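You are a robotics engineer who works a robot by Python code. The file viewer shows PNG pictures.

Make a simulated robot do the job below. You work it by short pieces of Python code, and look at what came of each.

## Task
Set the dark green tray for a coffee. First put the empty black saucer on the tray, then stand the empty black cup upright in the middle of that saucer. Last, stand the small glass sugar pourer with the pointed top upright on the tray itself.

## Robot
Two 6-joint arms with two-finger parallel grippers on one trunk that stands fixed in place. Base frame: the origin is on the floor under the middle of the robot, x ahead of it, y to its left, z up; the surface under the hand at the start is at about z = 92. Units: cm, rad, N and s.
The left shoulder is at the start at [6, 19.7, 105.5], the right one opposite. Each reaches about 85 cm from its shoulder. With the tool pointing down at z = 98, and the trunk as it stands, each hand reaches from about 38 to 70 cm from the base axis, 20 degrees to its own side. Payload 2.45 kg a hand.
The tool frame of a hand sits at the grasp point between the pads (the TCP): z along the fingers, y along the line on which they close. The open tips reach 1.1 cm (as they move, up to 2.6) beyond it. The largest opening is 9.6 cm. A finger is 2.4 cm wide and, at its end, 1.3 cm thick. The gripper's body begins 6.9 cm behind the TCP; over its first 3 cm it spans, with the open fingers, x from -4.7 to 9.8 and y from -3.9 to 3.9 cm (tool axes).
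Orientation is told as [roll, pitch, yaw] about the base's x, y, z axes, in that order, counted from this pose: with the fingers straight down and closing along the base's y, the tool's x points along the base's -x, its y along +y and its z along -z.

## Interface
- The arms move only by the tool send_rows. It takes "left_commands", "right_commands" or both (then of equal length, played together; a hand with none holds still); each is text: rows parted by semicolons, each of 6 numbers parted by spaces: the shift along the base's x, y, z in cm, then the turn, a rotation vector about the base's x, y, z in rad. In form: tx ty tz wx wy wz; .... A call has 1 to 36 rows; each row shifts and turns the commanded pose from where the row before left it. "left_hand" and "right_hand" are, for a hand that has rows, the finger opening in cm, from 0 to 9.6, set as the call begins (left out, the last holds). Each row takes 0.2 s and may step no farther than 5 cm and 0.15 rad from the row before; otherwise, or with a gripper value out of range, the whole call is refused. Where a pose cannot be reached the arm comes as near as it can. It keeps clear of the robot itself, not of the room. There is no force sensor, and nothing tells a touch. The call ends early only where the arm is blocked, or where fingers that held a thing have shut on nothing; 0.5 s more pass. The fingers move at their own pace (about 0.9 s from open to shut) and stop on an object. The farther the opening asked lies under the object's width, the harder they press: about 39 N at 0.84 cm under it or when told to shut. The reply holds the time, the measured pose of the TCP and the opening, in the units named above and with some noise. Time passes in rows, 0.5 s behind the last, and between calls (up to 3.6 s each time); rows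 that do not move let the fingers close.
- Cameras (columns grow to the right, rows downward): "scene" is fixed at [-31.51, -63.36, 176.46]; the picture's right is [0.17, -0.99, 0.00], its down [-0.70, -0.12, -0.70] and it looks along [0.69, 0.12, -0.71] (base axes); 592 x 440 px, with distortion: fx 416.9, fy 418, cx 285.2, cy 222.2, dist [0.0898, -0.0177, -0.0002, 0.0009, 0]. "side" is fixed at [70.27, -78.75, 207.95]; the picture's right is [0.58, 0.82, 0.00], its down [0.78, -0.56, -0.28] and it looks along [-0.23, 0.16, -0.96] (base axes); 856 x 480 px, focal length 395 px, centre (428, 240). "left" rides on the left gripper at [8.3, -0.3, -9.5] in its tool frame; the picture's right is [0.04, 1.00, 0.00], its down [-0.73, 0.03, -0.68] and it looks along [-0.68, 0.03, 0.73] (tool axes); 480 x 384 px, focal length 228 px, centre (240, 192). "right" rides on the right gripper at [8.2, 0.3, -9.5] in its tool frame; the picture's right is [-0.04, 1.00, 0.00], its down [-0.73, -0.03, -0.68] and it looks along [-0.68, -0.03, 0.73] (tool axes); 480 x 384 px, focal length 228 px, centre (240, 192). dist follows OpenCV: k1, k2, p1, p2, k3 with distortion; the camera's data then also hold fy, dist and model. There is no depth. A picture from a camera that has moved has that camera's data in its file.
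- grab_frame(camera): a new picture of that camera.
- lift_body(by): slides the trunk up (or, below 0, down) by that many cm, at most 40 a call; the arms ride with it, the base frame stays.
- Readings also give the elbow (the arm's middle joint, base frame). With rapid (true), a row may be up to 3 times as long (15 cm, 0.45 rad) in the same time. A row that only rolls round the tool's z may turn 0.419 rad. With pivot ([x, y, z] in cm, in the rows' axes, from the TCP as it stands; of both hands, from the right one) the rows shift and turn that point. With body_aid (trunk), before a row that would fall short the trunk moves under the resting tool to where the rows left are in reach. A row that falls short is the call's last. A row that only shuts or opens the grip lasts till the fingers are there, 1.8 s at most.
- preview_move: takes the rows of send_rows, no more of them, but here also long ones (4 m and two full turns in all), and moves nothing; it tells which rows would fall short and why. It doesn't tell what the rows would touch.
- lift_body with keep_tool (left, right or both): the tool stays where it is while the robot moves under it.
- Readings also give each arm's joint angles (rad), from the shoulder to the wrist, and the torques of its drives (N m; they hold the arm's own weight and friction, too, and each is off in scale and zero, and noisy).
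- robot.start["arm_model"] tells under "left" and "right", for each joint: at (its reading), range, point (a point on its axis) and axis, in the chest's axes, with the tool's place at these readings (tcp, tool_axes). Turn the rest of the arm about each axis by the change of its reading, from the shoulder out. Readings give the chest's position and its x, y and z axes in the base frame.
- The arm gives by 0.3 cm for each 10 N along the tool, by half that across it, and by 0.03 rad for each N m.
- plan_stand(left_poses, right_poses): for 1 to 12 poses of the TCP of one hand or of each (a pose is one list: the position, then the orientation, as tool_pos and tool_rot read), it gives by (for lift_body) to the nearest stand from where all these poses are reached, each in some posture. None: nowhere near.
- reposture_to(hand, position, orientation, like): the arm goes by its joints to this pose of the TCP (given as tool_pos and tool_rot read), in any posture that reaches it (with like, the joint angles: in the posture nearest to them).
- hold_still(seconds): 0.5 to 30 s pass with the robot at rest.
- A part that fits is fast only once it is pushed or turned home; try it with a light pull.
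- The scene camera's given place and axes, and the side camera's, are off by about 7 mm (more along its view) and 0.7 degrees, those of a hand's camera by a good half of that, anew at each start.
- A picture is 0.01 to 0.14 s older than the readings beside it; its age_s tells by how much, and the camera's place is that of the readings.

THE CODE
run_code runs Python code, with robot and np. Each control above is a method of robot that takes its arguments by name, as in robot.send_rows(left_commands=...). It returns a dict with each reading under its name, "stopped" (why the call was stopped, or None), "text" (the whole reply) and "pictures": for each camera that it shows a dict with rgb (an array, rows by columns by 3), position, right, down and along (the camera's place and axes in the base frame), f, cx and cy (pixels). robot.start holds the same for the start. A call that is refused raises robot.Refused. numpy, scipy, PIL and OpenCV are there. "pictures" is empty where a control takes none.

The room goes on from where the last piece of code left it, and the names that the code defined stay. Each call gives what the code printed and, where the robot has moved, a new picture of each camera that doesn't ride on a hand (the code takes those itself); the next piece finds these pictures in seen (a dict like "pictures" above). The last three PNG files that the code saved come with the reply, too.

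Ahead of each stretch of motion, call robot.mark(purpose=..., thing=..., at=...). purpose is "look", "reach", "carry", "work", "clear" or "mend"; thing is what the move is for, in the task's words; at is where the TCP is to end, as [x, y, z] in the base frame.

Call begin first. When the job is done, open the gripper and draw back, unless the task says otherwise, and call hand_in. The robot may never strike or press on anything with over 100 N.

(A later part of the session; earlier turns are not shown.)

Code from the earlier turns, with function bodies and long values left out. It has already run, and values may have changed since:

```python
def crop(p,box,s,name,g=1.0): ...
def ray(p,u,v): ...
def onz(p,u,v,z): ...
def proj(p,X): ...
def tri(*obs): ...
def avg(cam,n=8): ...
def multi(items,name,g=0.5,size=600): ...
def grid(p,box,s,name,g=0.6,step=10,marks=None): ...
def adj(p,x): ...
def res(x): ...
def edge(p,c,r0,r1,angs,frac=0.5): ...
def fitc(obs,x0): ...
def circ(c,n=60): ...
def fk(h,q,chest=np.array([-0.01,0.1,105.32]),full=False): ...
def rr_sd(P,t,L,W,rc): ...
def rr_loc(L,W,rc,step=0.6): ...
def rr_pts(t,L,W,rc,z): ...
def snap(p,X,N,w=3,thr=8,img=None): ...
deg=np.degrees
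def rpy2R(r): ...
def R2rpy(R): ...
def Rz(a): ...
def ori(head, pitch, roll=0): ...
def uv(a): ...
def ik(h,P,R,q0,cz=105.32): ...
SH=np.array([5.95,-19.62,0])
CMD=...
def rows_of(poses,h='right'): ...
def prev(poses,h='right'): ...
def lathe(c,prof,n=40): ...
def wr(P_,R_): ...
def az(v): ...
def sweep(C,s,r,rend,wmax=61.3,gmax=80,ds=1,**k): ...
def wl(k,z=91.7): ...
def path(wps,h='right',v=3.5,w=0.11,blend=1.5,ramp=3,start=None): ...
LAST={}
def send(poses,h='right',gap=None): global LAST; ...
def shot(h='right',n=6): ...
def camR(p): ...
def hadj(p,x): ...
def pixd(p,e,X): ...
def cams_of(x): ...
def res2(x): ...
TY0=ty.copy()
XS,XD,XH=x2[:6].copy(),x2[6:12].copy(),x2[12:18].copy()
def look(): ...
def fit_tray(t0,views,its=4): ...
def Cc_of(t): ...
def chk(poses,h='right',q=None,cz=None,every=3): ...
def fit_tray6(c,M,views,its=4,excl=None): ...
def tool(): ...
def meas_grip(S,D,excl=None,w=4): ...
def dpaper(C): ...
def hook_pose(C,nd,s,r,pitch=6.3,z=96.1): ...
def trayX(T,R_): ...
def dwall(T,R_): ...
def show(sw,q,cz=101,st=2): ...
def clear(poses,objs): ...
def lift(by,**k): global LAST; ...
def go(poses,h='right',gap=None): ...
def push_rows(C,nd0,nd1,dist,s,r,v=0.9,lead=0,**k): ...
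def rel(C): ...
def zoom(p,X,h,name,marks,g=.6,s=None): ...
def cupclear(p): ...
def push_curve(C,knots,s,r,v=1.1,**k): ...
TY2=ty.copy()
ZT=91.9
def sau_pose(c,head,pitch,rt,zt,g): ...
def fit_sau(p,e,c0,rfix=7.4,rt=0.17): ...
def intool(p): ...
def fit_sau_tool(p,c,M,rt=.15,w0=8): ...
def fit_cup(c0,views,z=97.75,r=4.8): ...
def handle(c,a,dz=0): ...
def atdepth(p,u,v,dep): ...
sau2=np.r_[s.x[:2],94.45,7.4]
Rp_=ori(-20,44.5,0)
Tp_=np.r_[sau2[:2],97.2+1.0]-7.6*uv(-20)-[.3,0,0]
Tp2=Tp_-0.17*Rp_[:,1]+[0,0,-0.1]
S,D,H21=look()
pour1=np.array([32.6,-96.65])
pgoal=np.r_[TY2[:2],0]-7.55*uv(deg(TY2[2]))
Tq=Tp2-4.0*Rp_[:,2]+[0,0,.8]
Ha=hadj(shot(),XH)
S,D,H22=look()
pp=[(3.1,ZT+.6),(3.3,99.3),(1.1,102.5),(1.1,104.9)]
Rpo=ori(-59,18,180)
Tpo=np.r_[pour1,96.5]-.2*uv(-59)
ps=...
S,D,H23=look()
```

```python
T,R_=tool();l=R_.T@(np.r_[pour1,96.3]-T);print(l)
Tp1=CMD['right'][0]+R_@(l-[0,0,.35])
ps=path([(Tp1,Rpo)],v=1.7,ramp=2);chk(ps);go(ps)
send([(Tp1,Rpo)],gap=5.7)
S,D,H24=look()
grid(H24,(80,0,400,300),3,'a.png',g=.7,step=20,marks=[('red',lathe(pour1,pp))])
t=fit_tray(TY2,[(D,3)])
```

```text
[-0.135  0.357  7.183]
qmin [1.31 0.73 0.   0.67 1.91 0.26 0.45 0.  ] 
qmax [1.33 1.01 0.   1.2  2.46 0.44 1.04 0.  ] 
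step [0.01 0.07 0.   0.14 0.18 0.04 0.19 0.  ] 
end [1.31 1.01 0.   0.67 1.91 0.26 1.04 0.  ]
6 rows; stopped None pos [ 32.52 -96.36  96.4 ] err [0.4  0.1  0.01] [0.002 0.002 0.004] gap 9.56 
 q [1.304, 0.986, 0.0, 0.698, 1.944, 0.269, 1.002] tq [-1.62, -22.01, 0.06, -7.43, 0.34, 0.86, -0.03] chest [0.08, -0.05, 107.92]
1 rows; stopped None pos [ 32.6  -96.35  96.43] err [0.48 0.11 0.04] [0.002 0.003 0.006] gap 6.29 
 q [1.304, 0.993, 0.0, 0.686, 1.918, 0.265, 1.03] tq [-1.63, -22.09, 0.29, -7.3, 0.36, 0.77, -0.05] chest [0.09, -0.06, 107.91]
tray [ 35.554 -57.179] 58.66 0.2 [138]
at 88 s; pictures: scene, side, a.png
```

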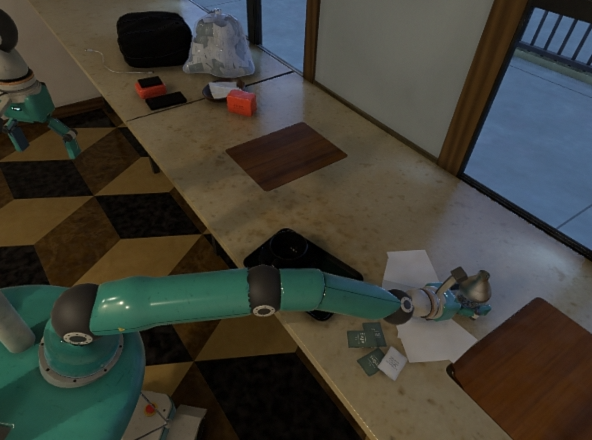

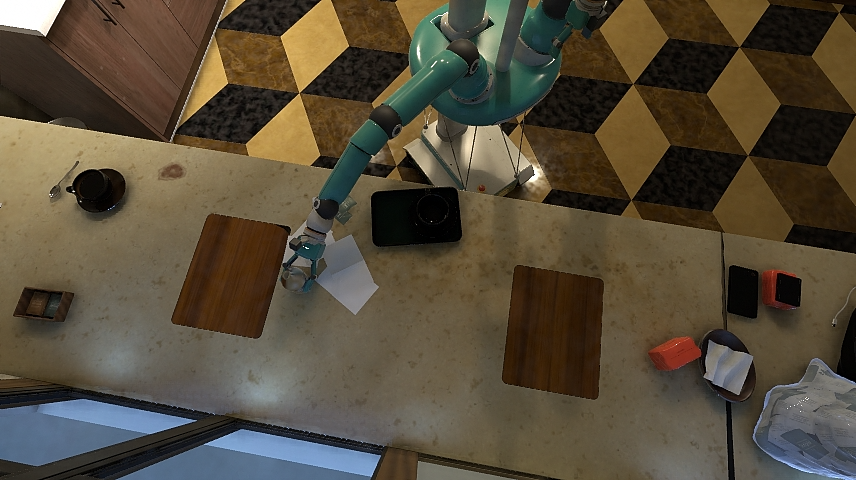

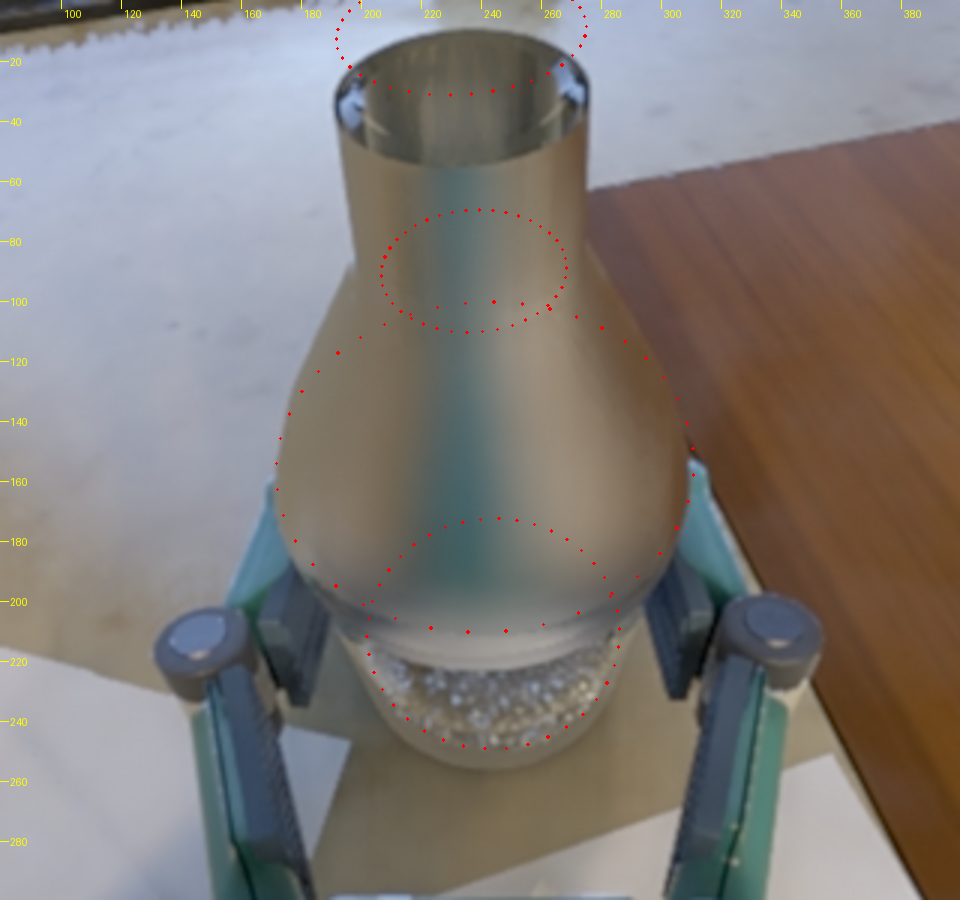

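```python
pgoal=np.r_[TY2[:2],0]-7.45*uv(deg(TY2[2]));Rb=ori(-31,18,180);Tb=pgoal+[-.3,-.1,96.65]-.3*uv(-31)
robot.mark(purpose='carry',thing='glass sugar pourer',at=list(Tb))
ps=path([(Tp1+[-.3,1.5,4.5],ori(-57,18,180)),([30.5,-80,102],ori(-41,18,180)),(Tb+[0,0,5],Rb),(Tb+[0,0,1.2],Rb)],v=2.6,w=.07,blend=1.2,ramp=4);chk(ps)
go(ps)
S,D,H25=look()
X,N=rr_pts(TY2[:3],*TY2[3:6],93.45)
grid(H25,(0,0,480,340),3,'a.png',g=.5,step=20,marks=[('red',circ([*pgoal[:2],92.35,3.2])),('yellow',X),('yellow',circ(sau2))])
dz=LAST['right_tool_pos'][2]-96.42
zoom(D,np.r_[TY2[:2],93],55,'b.png',[('red',lathe(pgoal,pp)+[0,0,dz])],g=.45)
zoom(S,np.r_[TY2[:2],96],65,'c.png',[('red',lathe(pgoal,pp)+[0,0,dz])],g=.45)
```

```text
qmin [1.31 0.25 0.   0.7  1.92 0.27 0.13 0.  ] 
qmax [1.37 0.98 0.   2.24 2.25 1.05 1.02 0.  ] 
step [0.01 0.09 0.   0.17 0.1  0.08 0.12 0.  ] 
end [1.35 0.34 0.   2.23 2.25 1.05 0.13 0.  ]
19 rows; stopped None pos [ 31.41 -63.36  97.89] err [0.32 0.1  0.04] [ 0.002 -0.002 -0.002] gap 6.29 
 q [1.344, 0.333, 0.0, 2.239, 2.262, 1.049, 0.134] tq [-0.99, -14.88, 0.29, -4.15, 0.07, 1.82, 0.08] chest [0.09, -0.09, 107.91]
at 92 s; pictures: scene, side, a.png, b.png, c.png
```

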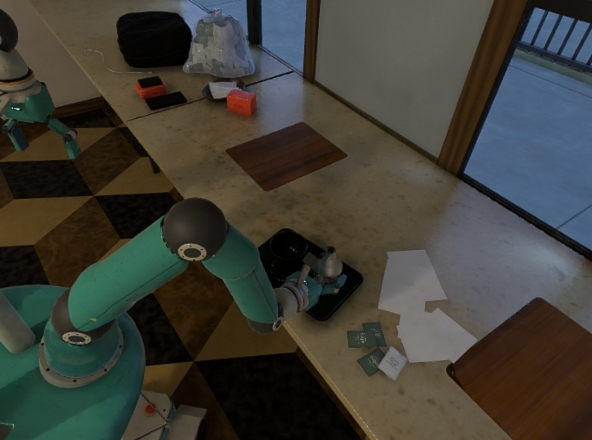

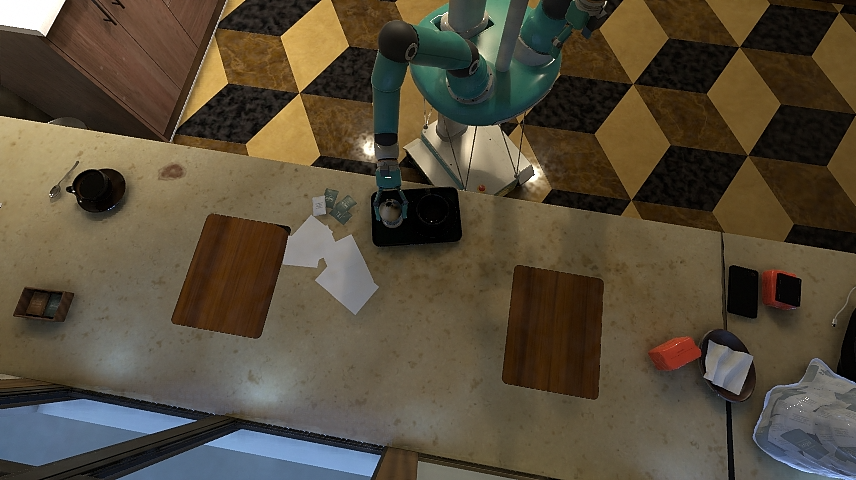

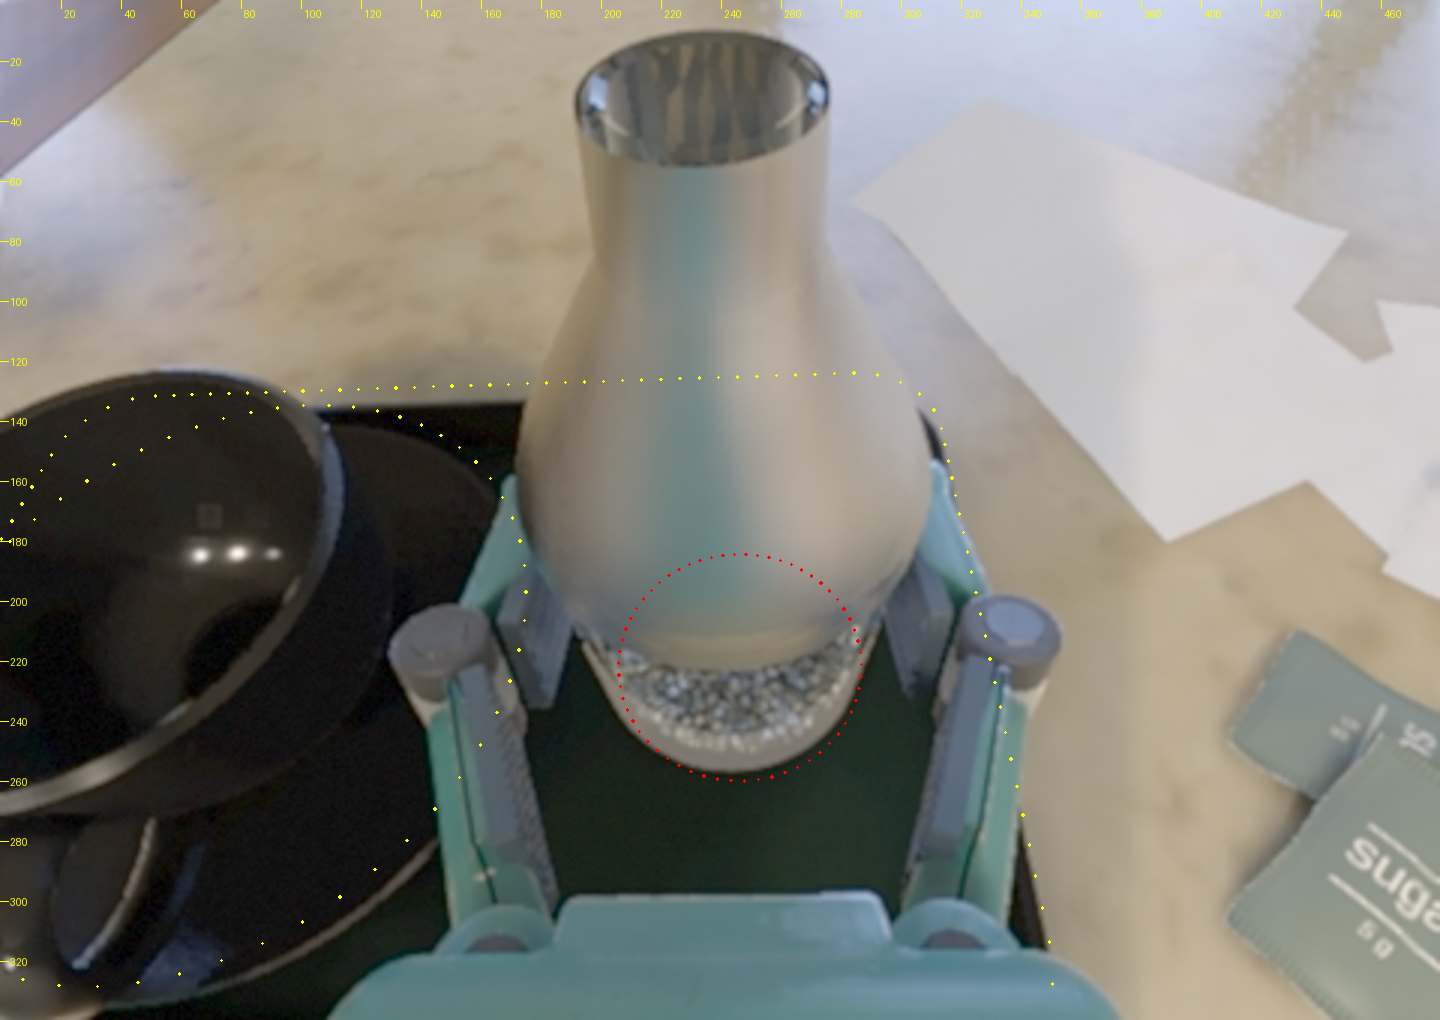

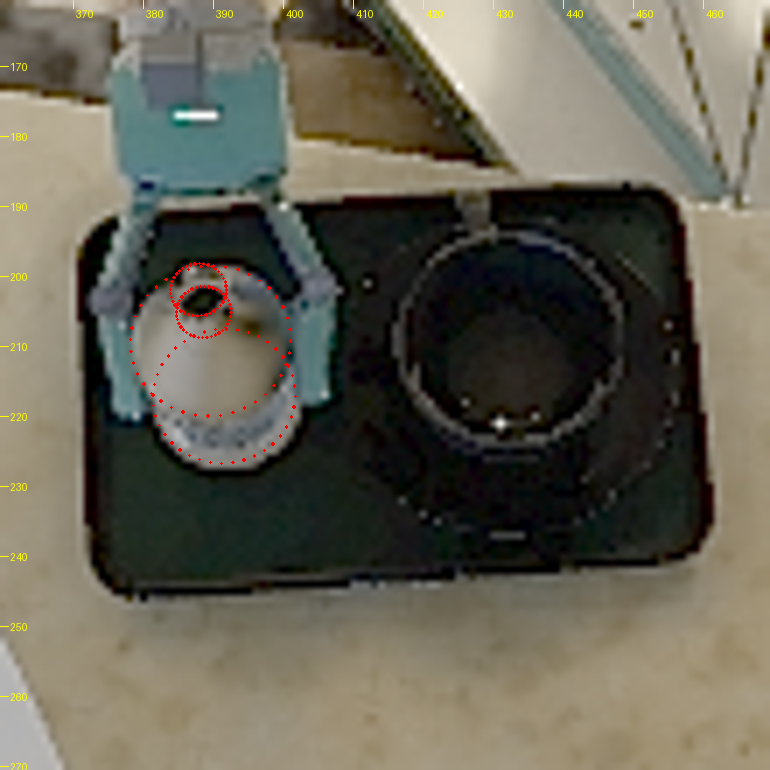

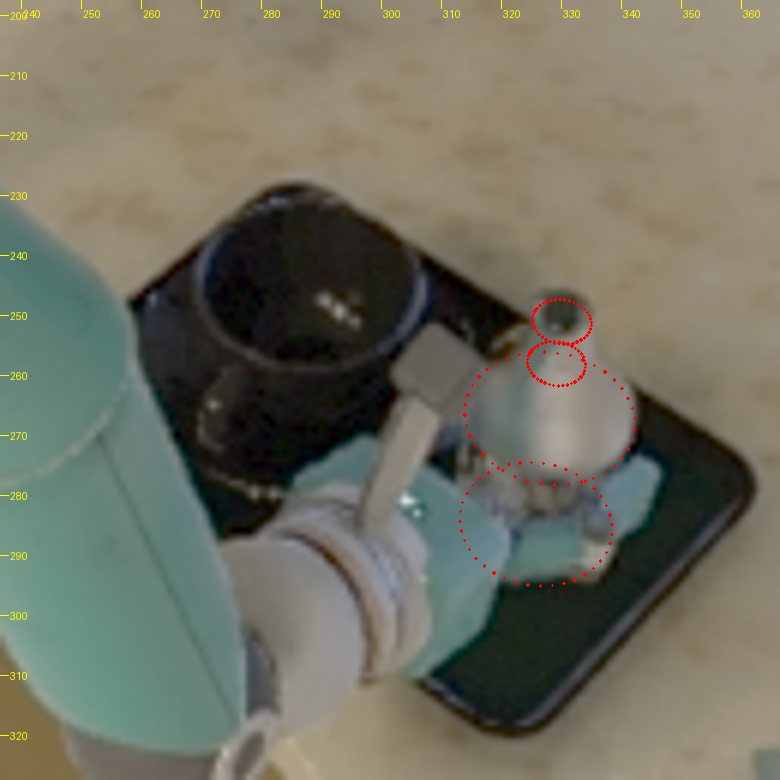

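```python
Tb2=Tb+[-.1,.05,-.03]
go(path([(Tb2,Rb)],v=.5,ramp=2));Ha=hadj(shot(),XH)
Te=Tb2-12*Rb[:,2]+[0,-1,4]
robot.mark(purpose='clear',thing='glass sugar pourer',at=list(Te))
send([(Tb2,Rb)],gap=8.4);Hb=hadj(shot(),XH)
ps=path([(Tb2-6*Rb[:,2]+[0,0,.5],Rb),(Te,Rb)],v=2.2,ramp=3);chk(ps);go(ps)
S,D,H26=look()
grid(H26,(0,0,480,300),3,'a.png',g=.55,step=None)
t=fit_tray(TY2,[(D,3),(S,3)]);print(np.linalg.norm(t[:2]-TY0[:2]),deg(t[2]-TY0[2]))
zoom(D,np.r_[TY2[:2],93],55,'b.png',[('red',lathe(pgoal,pp)+[0,0,.4]),('red',circ(sau2)),('cyan',circ([*sau2[:2],98.95,4.75]))],g=.45)
zoom(S,np.r_[TY2[:2],96],65,'c.png',[('red',lathe(pgoal,pp)+[0,0,.4]),('red',circ(sau2)),('cyan',circ([*sau2[:2],98.95,4.75]))],g=.45)
```

```text
4 rows; stopped None pos [ 31.34 -63.37  96.74] err [0.35 0.04 0.12] [ 0.003 -0.     0.   ] gap 6.29 
 q [1.351, 0.372, 0.0, 2.232, 2.269, 1.072, 0.108] tq [-0.82, -14.3, 0.3, -4.19, 0.19, 1.7, 0.02] chest [0.08, -0.06, 107.91]
1 rows; stopped None pos [ 31.16 -63.27  96.8 ] err [0.17 0.14 0.18] [ 0.002 -0.002  0.012] gap 8.44 
 q [1.354, 0.372, 0.0, 2.231, 2.255, 1.072, 0.112] tq [-1.07, -13.6, 0.03, -3.59, 0.07, 1.45, 0.04] chest [0.08, -0.06, 107.91]
qmin [1.37 0.06 0.   2.25 1.91 1.09 0.1  0.  ] 
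qmax [1.68 0.37 0.   2.44 2.25 1.18 0.31 0.  ] 
step [0.05 0.05 0.   0.05 0.06 0.02 0.05 0.  ] 
end [1.68 0.06 0.   2.44 1.91 1.18 0.31 0.  ]
9 rows; stopped None pos [ 21.57 -58.43 104.35] err [0.36 0.1  0.02] [ 0.002 -0.001  0.006] gap 8.44 
 q [1.676, 0.049, 0.0, 2.44, 1.899, 1.175, 0.318] tq [-0.26, -10.09, 0.31, -3.51, 0.44, 1.4, -0.03] chest [0.07, -0.05, 107.91]
tray [ 35.544 -57.178] 58.58 0.19 [138, 124]
1.4507469034413187 1.1051854756921942
at 96 s; pictures: scene, side, a.png, b.png, c.png
```

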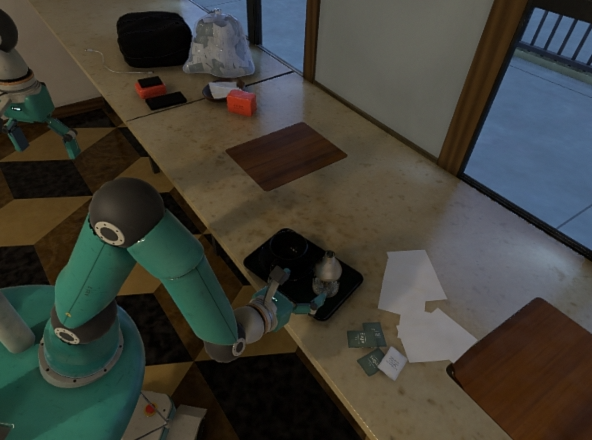

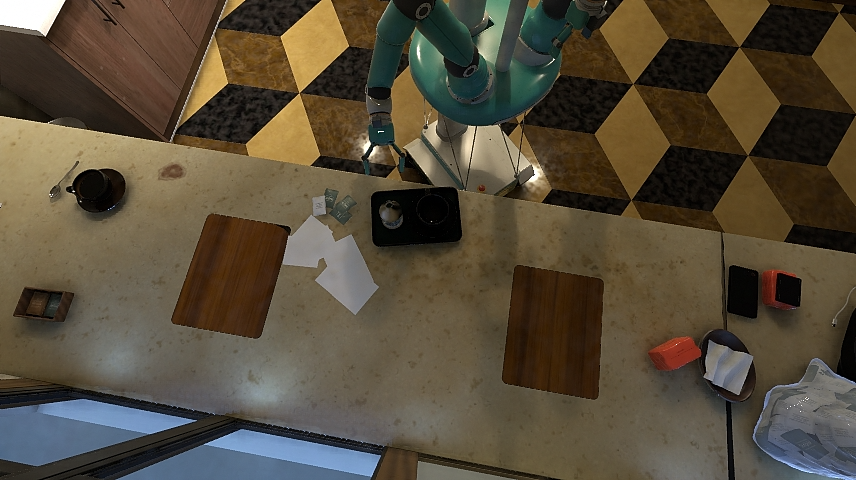

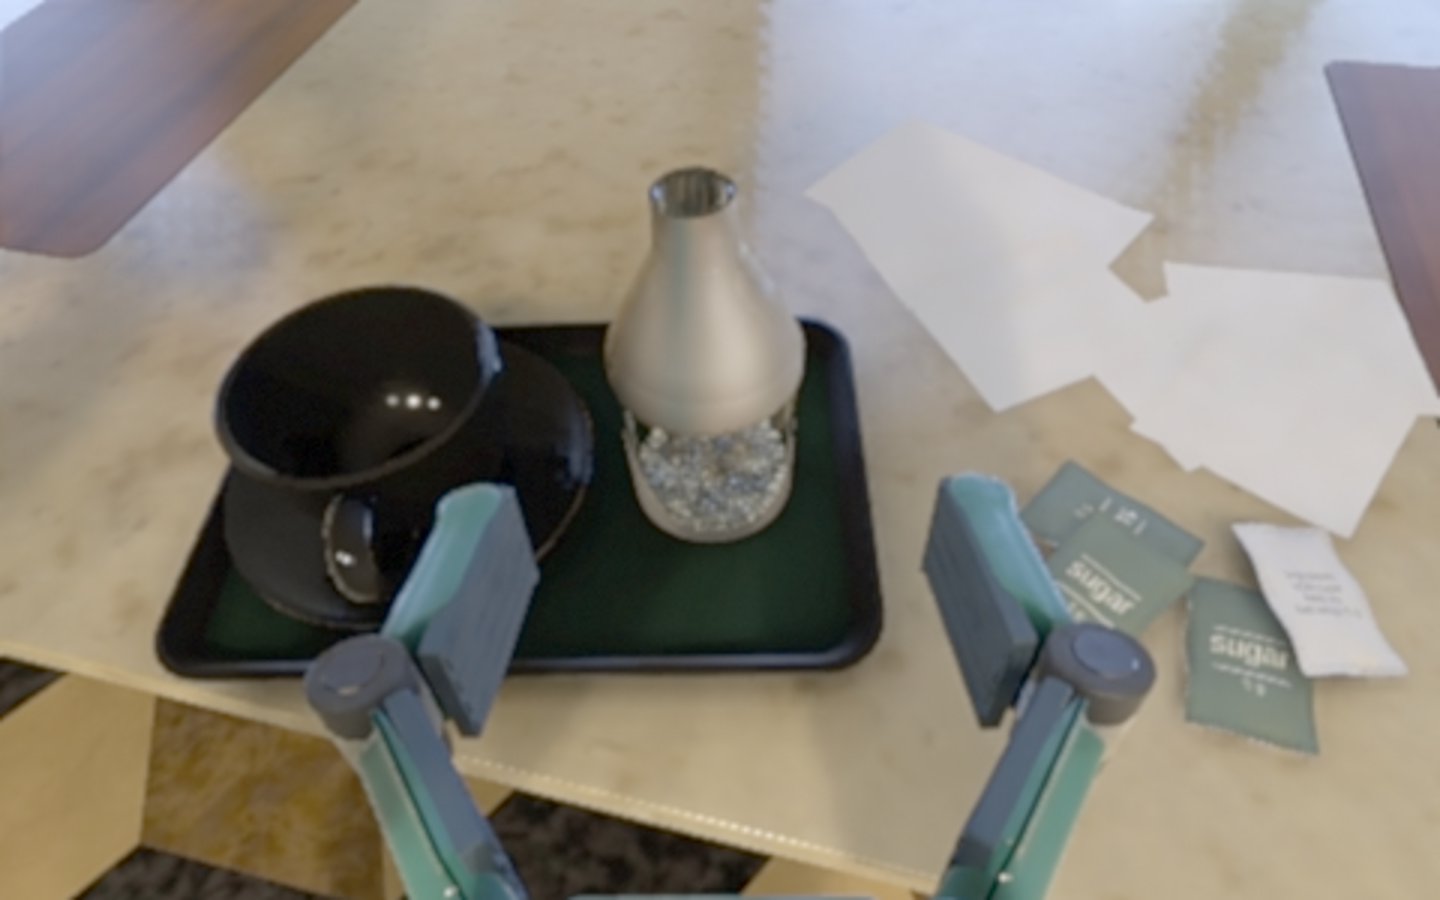

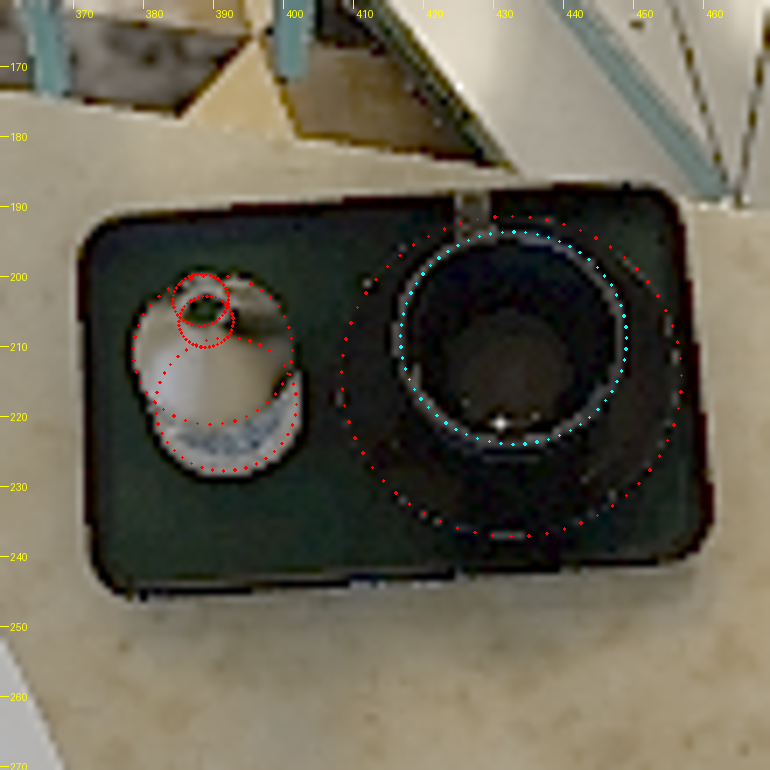

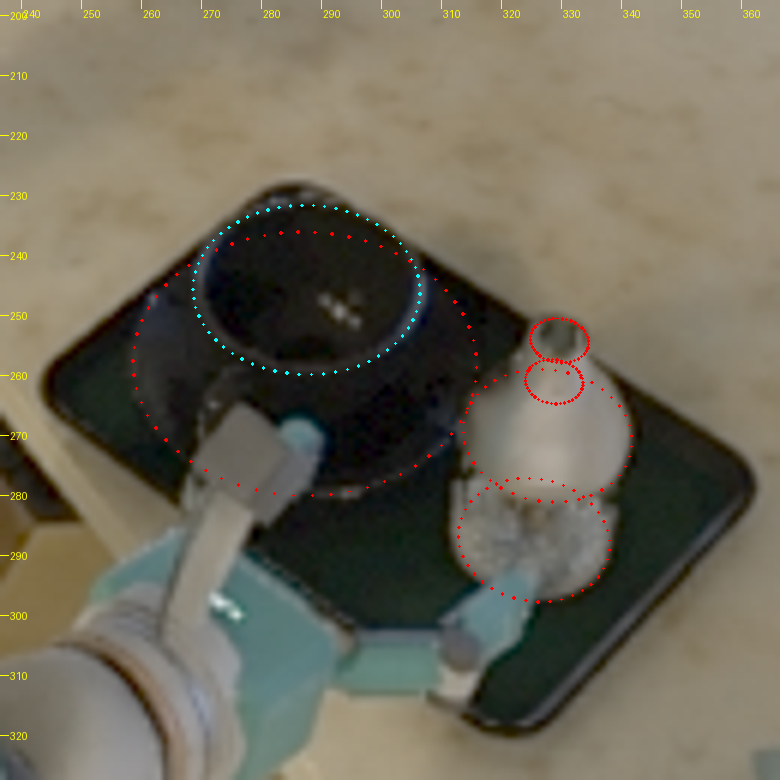

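Request:
hand_in()

```text
Handed in.
```

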